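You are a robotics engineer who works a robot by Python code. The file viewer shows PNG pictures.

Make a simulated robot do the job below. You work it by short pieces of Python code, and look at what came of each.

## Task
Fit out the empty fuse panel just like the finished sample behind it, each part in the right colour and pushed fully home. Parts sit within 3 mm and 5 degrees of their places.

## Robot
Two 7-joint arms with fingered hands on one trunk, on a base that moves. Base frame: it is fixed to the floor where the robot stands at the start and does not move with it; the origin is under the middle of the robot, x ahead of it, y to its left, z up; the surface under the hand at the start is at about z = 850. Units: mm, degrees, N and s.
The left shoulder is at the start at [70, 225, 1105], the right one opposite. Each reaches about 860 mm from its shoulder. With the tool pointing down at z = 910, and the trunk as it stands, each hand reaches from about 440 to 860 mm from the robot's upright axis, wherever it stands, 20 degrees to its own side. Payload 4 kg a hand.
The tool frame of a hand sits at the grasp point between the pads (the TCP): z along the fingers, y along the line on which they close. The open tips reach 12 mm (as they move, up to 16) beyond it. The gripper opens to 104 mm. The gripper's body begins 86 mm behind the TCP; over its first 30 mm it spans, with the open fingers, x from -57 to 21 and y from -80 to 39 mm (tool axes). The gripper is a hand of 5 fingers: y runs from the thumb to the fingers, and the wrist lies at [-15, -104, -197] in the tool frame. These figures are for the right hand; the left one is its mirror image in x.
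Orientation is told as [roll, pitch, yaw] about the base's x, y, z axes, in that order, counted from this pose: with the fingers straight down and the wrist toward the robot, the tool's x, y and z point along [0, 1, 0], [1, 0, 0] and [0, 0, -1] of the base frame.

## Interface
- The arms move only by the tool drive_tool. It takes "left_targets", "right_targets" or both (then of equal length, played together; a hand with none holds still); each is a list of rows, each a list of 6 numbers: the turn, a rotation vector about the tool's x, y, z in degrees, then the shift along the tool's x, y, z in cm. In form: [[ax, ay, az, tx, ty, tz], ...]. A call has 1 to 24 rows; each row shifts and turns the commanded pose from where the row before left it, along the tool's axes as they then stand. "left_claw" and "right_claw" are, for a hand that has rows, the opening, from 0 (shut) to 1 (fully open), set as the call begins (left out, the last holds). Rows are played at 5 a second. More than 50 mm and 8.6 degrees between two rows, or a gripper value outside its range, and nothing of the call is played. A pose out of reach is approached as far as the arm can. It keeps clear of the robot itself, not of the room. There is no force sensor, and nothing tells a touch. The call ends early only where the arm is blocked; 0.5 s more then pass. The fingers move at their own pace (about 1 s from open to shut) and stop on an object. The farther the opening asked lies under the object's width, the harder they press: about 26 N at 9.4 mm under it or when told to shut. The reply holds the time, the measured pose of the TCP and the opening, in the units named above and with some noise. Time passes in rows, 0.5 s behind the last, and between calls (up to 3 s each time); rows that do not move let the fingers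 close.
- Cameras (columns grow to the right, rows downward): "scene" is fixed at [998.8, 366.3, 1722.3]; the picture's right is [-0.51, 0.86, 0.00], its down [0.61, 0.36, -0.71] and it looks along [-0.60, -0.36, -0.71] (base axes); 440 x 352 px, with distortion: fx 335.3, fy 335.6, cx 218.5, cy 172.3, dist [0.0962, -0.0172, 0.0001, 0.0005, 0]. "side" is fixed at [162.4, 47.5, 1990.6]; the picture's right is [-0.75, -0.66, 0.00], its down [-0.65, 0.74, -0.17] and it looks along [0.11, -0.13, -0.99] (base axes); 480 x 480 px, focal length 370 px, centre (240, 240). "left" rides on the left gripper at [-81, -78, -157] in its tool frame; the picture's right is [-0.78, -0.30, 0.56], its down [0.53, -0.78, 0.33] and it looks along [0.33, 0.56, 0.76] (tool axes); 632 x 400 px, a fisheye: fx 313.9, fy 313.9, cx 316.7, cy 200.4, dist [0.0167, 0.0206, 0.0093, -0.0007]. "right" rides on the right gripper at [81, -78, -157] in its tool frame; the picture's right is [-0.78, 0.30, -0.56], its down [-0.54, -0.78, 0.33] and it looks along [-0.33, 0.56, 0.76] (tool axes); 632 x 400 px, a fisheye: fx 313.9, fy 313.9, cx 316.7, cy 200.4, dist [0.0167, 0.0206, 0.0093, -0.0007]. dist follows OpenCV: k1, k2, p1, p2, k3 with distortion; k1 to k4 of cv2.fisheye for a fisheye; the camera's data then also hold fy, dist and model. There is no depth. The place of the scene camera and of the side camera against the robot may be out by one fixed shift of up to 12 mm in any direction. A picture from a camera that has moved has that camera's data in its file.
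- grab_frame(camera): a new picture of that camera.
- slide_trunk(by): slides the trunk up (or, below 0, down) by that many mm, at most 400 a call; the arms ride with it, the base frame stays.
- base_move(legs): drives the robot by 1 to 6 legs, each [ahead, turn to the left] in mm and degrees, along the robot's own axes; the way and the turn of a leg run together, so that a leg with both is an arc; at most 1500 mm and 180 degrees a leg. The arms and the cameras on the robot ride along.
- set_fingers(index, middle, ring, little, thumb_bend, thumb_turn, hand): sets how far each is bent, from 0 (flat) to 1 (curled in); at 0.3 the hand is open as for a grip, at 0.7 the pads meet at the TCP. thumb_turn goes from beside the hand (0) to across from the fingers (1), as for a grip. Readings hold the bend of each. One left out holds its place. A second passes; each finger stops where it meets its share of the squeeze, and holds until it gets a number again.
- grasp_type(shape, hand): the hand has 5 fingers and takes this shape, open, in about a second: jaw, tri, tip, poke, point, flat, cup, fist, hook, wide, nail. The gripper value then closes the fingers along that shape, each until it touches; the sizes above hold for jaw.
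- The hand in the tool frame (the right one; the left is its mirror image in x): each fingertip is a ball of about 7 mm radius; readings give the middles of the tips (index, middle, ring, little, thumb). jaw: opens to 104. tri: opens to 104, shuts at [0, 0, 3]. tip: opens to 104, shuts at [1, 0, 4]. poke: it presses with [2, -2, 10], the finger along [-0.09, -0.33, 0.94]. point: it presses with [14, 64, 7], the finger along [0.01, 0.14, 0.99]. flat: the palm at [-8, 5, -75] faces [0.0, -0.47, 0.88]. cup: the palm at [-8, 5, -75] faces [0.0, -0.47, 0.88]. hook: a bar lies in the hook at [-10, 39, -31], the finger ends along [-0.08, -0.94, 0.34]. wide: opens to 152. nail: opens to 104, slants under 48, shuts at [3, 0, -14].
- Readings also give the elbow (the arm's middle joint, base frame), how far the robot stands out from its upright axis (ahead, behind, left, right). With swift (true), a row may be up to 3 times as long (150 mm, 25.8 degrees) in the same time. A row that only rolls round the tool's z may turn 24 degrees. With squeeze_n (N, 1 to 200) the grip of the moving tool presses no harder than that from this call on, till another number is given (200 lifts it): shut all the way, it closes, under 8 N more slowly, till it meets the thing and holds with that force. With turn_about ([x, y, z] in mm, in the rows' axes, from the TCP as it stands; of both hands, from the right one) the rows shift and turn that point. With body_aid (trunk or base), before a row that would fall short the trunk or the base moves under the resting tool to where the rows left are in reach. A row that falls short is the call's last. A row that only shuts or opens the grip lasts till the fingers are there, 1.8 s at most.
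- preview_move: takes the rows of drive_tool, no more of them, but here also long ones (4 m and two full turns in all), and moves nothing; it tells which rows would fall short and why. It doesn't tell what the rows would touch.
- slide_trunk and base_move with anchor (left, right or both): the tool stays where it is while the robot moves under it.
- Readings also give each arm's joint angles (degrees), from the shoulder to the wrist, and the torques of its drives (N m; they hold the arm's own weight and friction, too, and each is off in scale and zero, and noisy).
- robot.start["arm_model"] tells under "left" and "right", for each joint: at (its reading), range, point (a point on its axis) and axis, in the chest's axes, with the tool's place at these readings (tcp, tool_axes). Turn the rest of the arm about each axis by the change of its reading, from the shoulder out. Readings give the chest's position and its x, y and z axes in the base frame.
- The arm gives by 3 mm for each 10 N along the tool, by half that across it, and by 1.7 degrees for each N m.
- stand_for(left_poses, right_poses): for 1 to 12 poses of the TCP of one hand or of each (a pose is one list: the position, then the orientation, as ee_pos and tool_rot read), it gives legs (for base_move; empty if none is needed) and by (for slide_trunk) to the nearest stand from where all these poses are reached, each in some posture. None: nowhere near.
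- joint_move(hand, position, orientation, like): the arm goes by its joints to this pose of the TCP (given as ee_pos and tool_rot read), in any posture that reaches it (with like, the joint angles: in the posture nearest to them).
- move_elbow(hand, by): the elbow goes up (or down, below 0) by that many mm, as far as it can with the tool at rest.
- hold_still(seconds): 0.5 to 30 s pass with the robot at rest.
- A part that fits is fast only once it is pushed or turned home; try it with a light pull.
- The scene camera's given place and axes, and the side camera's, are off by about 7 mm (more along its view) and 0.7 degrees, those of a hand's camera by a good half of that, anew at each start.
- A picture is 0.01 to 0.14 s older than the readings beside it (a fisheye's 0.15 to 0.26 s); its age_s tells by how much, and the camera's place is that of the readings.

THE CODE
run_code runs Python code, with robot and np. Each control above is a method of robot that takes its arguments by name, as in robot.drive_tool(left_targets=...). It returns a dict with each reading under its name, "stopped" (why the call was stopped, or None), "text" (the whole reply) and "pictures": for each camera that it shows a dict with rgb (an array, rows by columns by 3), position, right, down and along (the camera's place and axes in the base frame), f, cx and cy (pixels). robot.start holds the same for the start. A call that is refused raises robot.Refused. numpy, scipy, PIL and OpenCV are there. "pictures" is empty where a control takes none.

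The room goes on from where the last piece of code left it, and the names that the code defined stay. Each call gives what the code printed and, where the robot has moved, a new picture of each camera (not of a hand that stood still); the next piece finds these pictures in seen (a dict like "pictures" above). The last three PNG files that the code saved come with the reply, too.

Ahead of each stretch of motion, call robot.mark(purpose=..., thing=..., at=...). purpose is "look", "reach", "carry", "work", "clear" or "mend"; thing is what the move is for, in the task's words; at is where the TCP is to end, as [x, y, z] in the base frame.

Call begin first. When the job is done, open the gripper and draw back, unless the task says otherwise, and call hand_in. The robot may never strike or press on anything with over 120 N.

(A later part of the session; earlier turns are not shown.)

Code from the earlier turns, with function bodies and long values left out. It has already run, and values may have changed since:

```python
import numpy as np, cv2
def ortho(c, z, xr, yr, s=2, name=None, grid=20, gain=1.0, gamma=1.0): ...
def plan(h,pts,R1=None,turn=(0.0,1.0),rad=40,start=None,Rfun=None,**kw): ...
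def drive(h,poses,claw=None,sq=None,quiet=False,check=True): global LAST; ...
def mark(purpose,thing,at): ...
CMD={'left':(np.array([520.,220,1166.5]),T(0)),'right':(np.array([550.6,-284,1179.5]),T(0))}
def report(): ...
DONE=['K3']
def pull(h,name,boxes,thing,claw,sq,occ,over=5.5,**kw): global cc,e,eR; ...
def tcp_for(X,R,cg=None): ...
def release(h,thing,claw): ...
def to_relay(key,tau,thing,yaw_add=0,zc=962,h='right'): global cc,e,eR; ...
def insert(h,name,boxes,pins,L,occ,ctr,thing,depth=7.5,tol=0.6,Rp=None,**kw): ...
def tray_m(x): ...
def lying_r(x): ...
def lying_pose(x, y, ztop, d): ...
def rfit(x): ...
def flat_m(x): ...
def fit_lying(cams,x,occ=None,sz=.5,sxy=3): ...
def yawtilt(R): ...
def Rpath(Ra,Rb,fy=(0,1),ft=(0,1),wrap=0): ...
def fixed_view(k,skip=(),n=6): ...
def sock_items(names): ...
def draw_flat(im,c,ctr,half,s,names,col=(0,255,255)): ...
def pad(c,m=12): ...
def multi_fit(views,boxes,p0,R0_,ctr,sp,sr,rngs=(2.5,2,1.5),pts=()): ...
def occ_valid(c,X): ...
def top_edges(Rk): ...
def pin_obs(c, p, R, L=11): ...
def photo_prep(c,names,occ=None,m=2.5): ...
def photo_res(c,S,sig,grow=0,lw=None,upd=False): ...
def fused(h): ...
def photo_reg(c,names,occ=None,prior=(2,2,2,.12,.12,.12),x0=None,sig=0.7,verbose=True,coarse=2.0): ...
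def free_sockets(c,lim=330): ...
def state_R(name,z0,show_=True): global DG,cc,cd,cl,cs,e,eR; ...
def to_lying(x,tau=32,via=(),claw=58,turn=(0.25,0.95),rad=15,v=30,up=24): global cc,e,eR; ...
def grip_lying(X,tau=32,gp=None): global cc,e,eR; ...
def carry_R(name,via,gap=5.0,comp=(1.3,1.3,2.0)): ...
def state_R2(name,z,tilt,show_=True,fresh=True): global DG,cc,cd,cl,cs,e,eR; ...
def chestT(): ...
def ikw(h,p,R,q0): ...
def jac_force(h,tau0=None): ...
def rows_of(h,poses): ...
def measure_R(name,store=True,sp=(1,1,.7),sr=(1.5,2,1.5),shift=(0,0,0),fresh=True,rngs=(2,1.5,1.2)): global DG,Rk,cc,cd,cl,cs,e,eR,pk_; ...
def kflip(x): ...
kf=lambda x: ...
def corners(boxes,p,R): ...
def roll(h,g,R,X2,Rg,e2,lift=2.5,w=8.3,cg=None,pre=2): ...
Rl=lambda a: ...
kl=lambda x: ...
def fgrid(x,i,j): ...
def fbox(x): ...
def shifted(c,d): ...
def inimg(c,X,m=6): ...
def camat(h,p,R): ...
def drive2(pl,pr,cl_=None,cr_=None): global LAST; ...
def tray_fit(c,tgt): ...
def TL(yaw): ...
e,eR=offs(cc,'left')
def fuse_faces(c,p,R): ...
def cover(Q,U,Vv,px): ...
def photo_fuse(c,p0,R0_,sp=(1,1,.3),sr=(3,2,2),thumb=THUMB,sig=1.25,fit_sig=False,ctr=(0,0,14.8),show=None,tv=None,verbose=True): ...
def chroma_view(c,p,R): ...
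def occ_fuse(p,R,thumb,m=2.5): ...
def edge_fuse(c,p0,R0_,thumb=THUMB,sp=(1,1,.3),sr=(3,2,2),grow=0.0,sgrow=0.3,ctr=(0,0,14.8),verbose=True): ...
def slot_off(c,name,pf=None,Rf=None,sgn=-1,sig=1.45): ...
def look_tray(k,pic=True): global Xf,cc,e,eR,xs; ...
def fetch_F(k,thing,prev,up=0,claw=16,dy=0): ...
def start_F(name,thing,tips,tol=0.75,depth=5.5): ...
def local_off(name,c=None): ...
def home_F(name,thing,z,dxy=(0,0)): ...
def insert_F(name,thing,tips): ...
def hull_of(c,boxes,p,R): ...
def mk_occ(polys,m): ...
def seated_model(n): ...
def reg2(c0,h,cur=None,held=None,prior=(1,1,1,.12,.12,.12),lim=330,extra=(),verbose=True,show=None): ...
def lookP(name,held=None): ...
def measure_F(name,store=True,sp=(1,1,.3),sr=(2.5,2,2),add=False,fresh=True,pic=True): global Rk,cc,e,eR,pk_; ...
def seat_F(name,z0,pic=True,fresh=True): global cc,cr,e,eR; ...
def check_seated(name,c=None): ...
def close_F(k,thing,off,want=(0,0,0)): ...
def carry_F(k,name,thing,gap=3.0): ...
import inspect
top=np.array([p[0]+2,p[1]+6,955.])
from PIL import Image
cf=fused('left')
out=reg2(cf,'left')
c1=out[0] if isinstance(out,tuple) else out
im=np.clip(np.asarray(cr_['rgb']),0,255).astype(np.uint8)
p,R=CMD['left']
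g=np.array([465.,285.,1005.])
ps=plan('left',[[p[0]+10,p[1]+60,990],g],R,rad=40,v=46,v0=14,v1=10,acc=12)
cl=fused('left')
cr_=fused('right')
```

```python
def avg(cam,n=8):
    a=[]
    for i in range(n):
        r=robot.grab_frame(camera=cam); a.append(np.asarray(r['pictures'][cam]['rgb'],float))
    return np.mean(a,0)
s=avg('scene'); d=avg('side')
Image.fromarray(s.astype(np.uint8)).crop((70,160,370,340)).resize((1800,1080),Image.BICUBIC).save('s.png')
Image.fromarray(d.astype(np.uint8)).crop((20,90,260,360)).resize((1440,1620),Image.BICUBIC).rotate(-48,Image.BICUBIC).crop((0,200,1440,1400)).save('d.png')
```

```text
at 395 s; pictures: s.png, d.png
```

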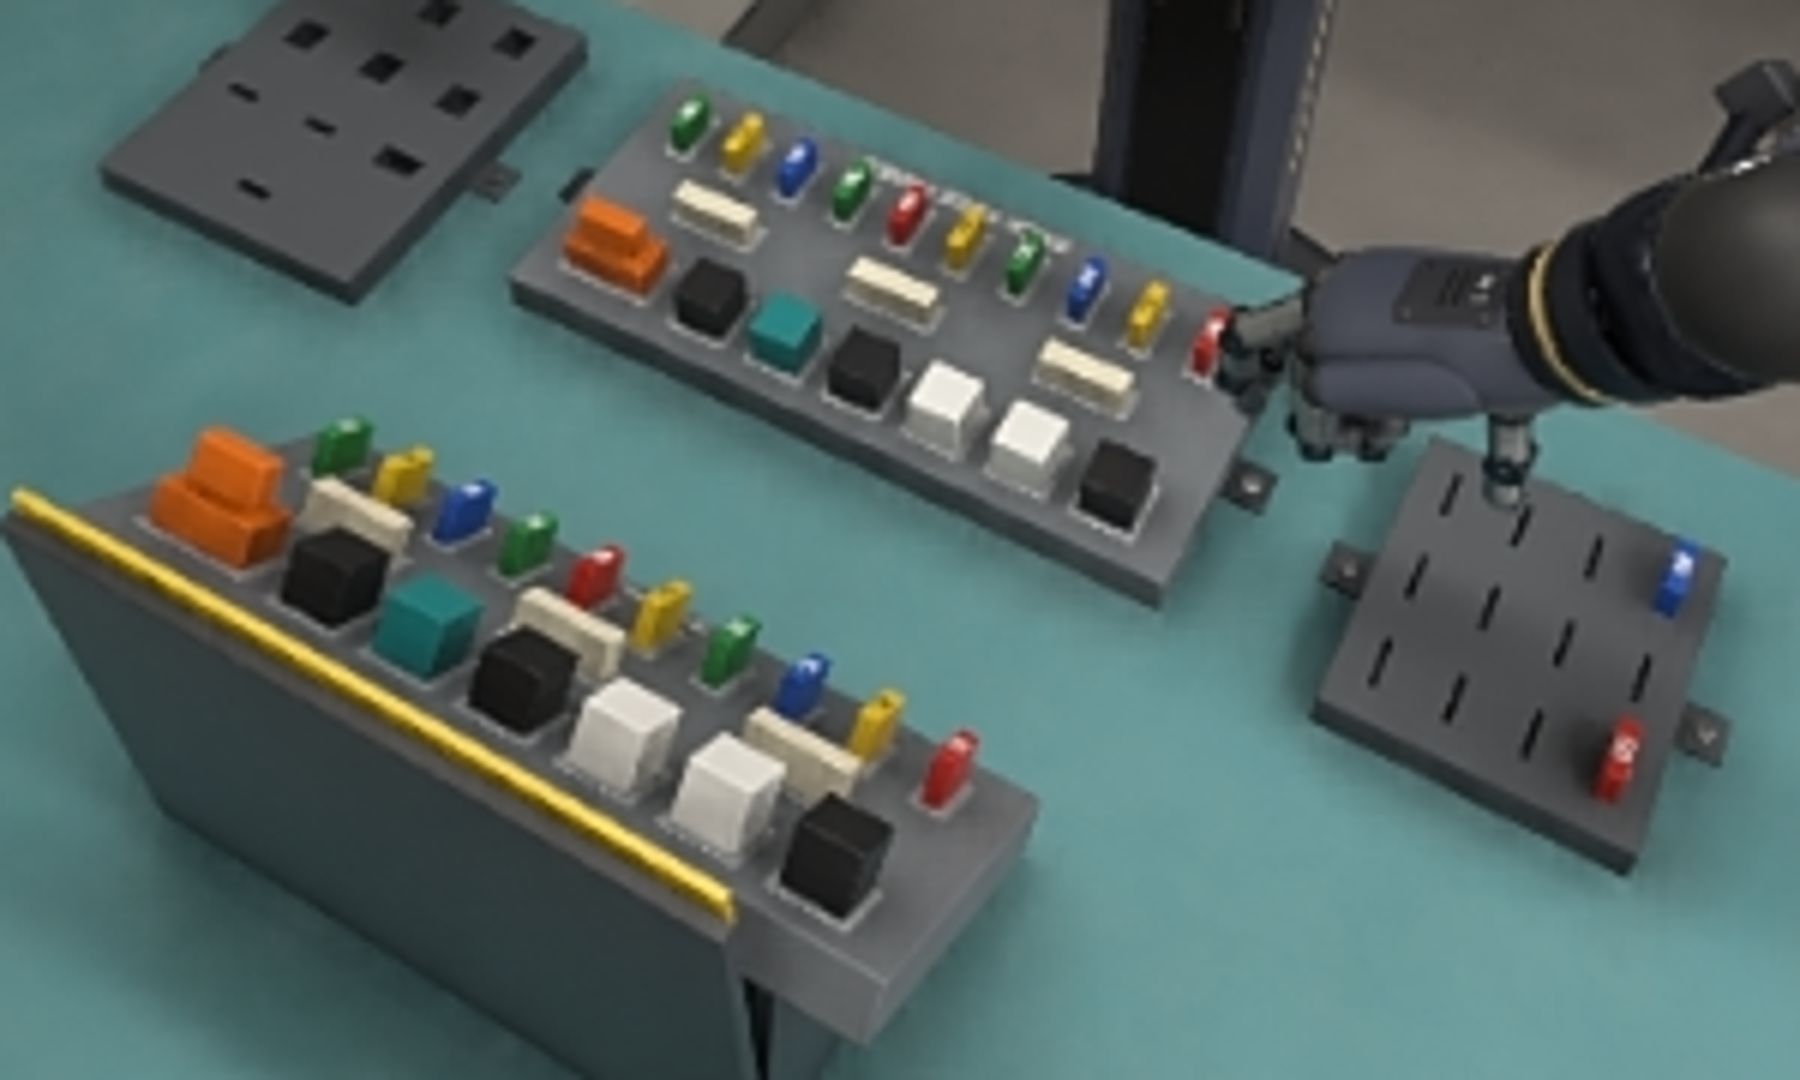

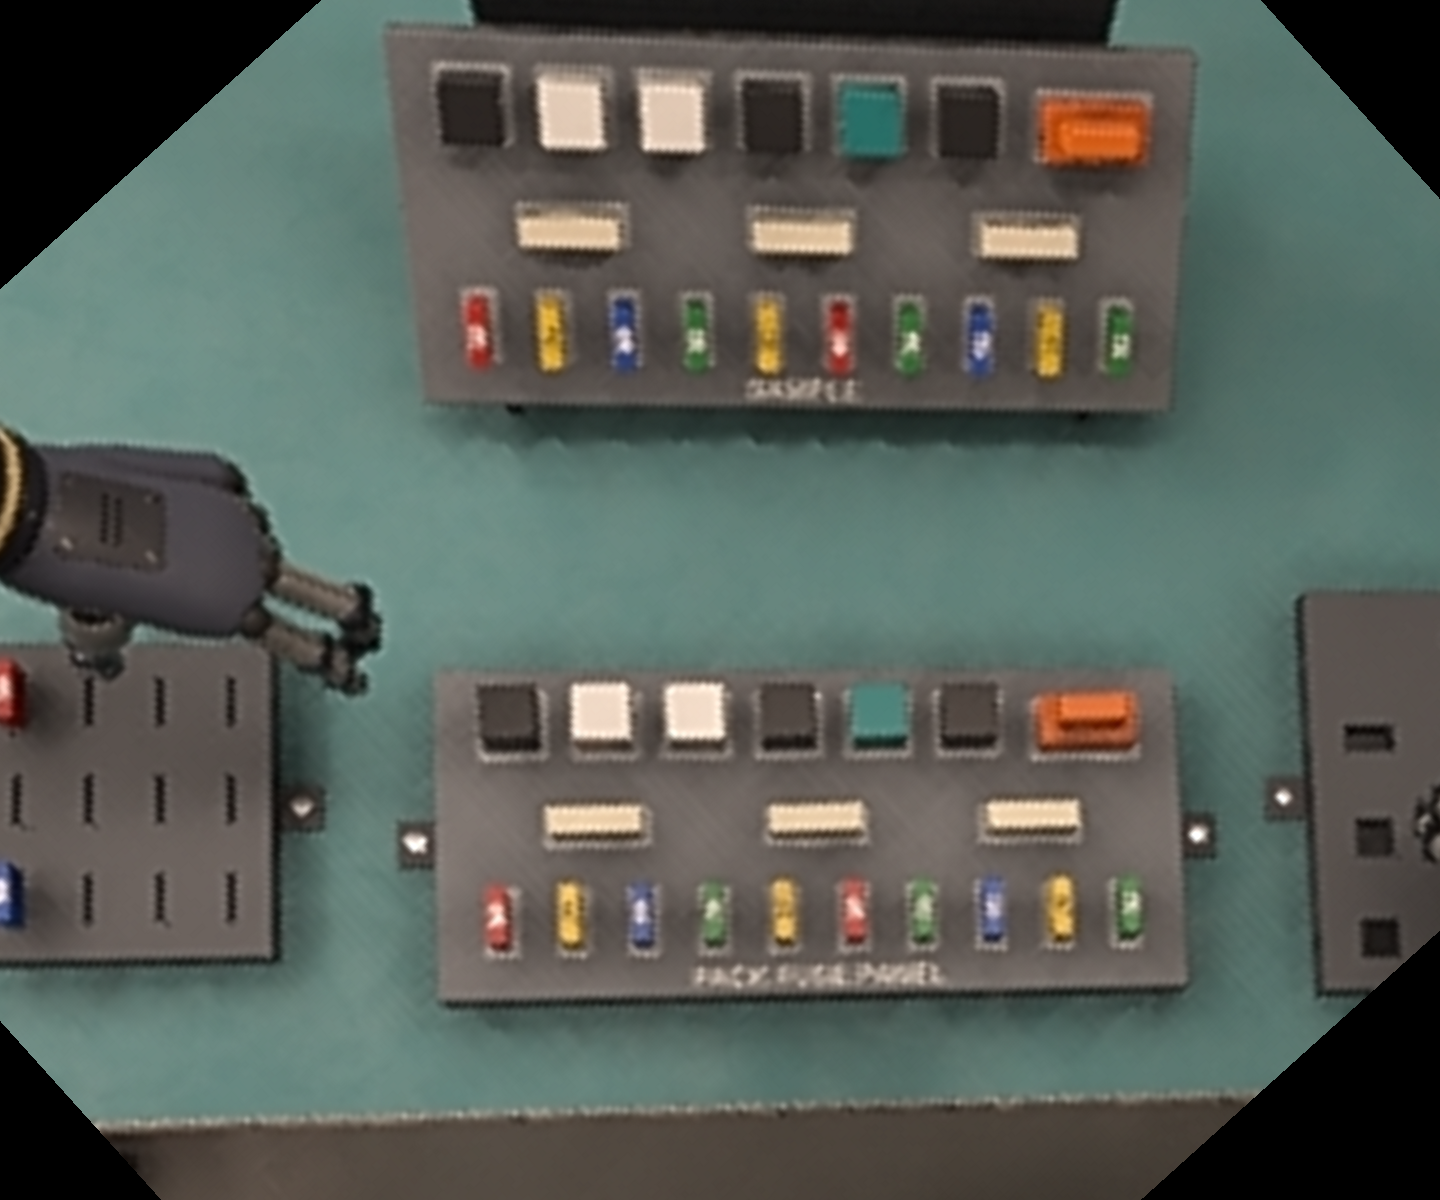

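```python
import cv2
def draw(c,box,s,name,names):
    im=Image.fromarray(np.clip(np.asarray(c['rgb']),0,255).astype(np.uint8)).crop(box).resize(((box[2]-box[0])*s,(box[3]-box[1])*s),Image.BICUBIC)
    a=np.array(im)
    for n in names:
        H=np.asarray(hull_of(c,*seated_model(n)),float).reshape(-1,2)
        q=((H-[box[0],box[1]]+0.5)*s-0.5)
        cv2.polylines(a,[np.round(q*16).astype(np.int32)],True,(255,0,255),1,cv2.LINE_AA,4)
    Image.fromarray(a).save(name)
names=[n for n in DONE if n!='P']
cL=reg2(cl,'left',lim=450,prior=(2,2,2,.2,.2,.2))
try: cR=reg2(cr_,'right',lim=450,prior=(2,2,2,.2,.2,.2))
except Exception as ex: print(ex); cR=cr_
draw(cL,(255,5,475,245),6,'l.png',names); draw(cR,(255,5,405,205),7,'r.png',names)
for n in ('F0','F1','F2','F3'):
    try: check_seated(n,cL)
    except Exception as ex: print(n,ex)
```

```text
reg2 [ 0.57 -0.32  0.31  0.15  0.08  0.02 -0.1  -0.42  0.  ] R0:46/0.18 R1:31/0.12 F0:25/0.11 F1:25/0.09 F2:25/0.12 F3:16/0.18 F4:9/0.12
reg2 [-0.11  0.58 -0.71 -0.08  0.08 -0.08 -0.26  0.05  0.  ] R2:37/0.21 F6:14/0.21 F7:9/0.12 F8:12/0.12 F9:28/0.23
seated F0 [-0.3   0.01  0.23] [-0.2 -1.3  0.4] 50
seated F1 [-0.07  0.    0.15] [-0.9 -0.8  0.5] 40
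seated F2 [-0.15  0.    0.  ] [-0.6 -0.9  0.3] 45
seated F3 [ 0.02 -0.   -0.45] [-0.4 -0.1  0.5] 33
at 395 s; pictures: l.png, r.png
```

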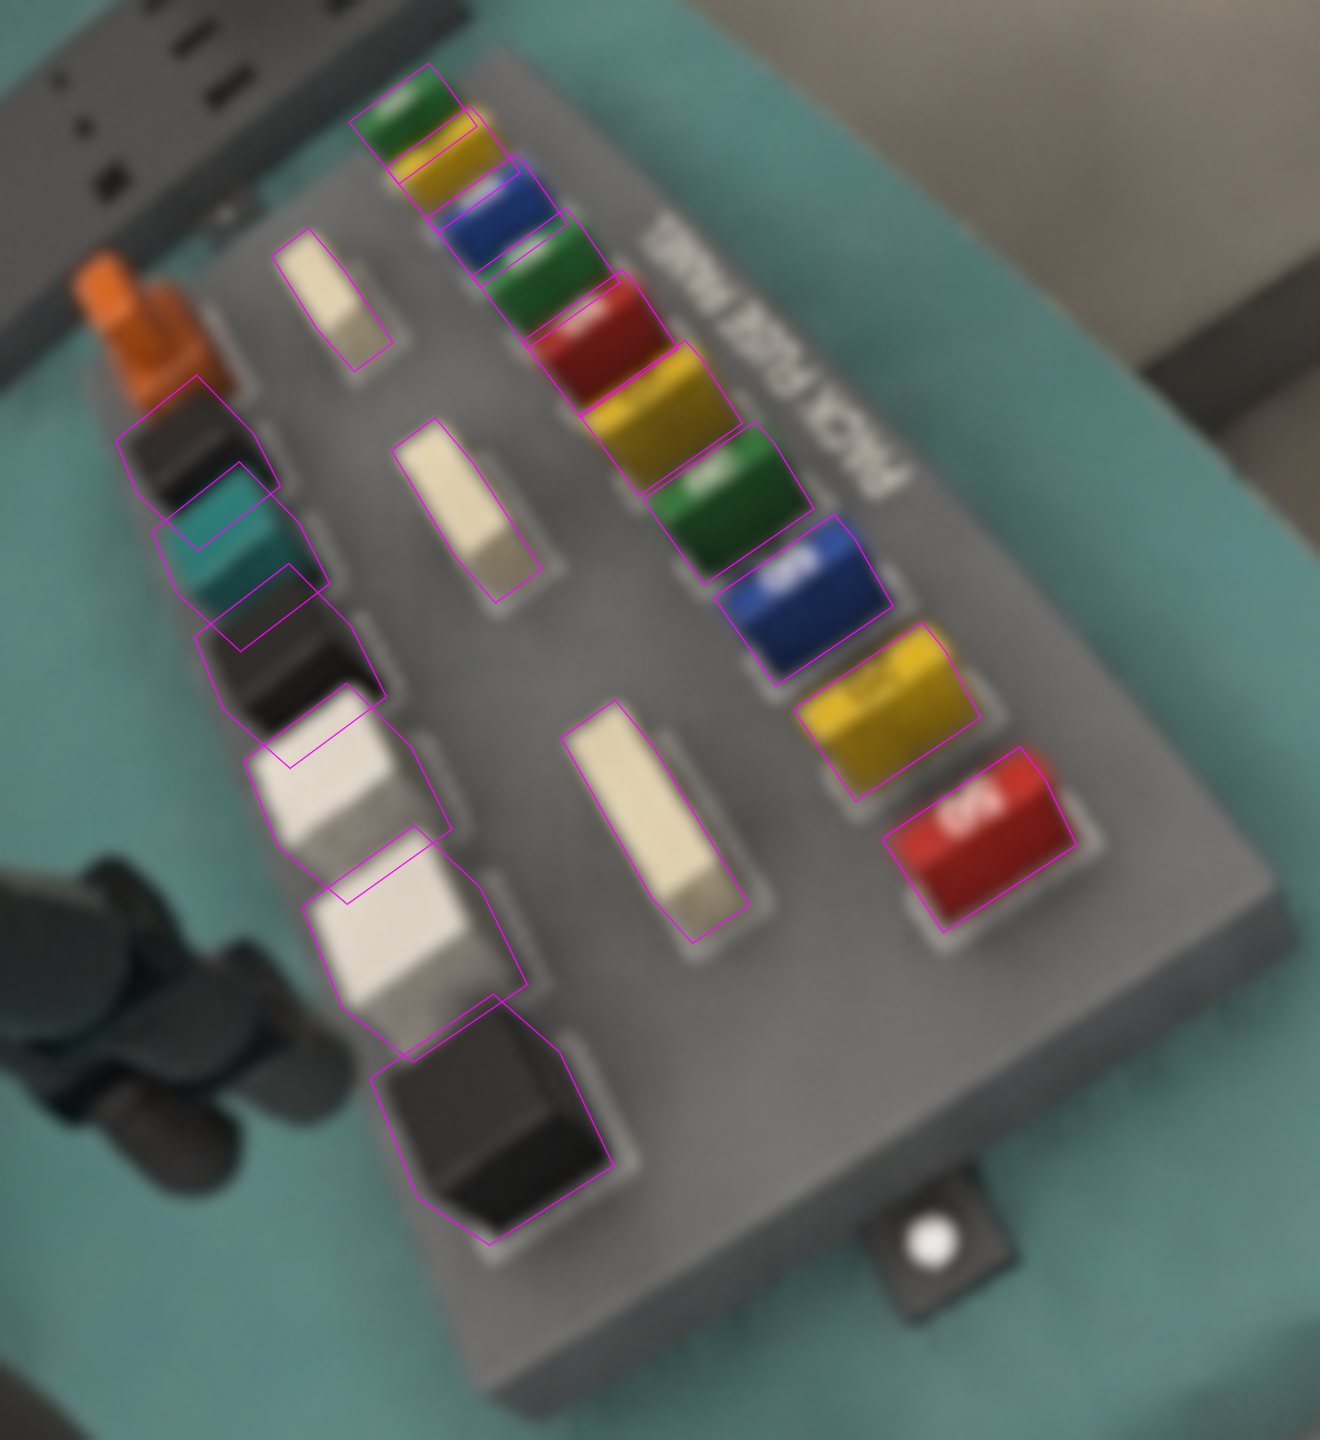

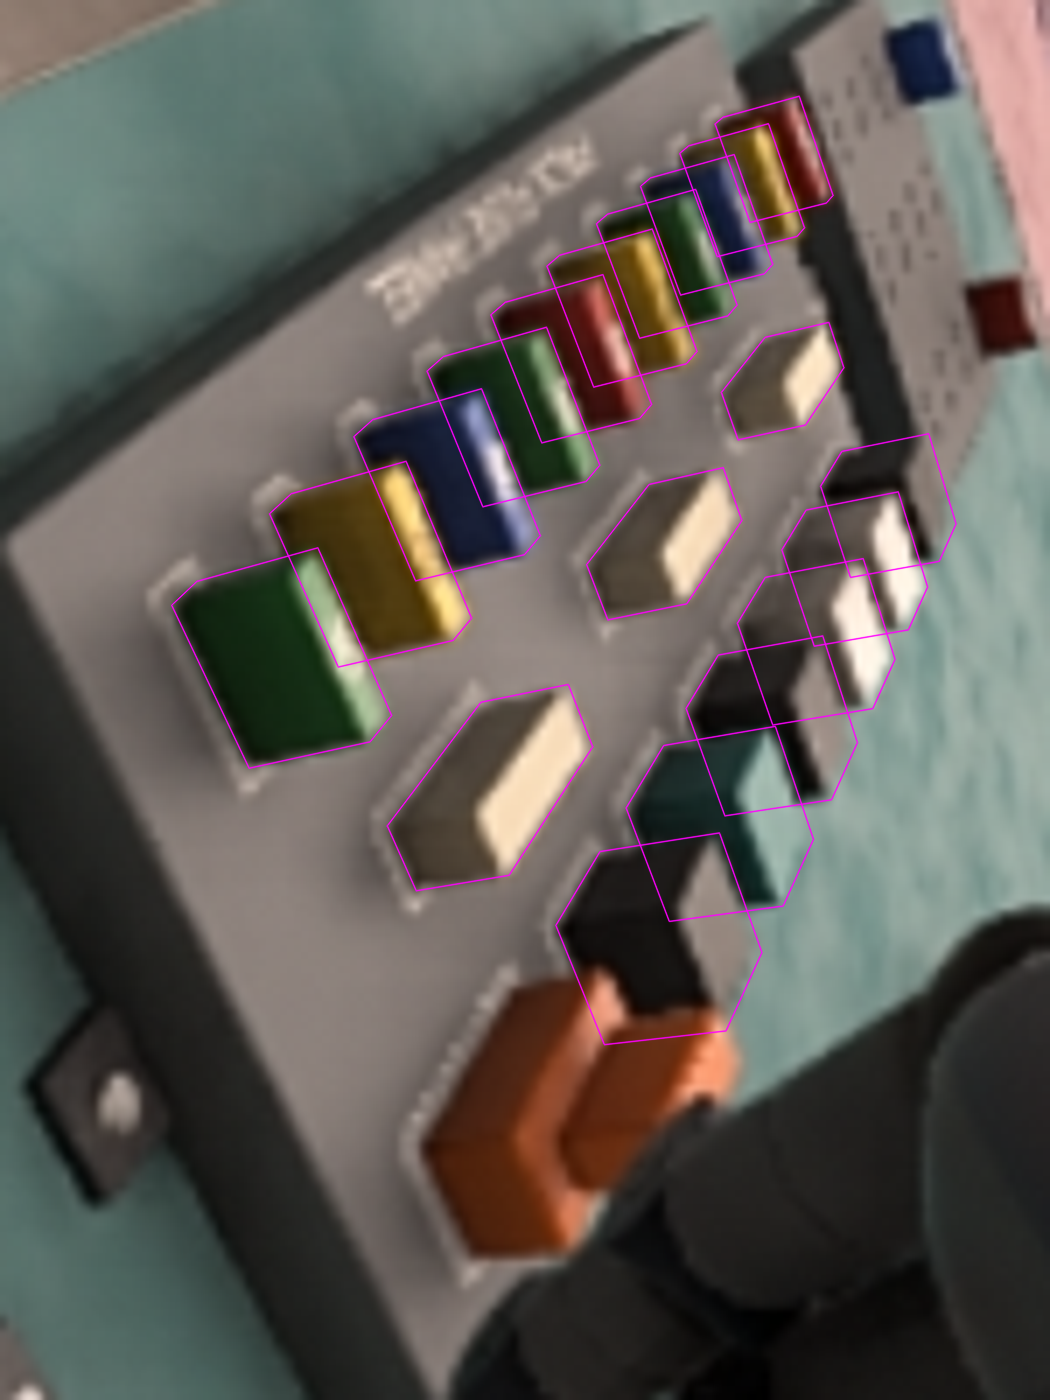

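Request:
hand_in()

```text
Handed in.
```

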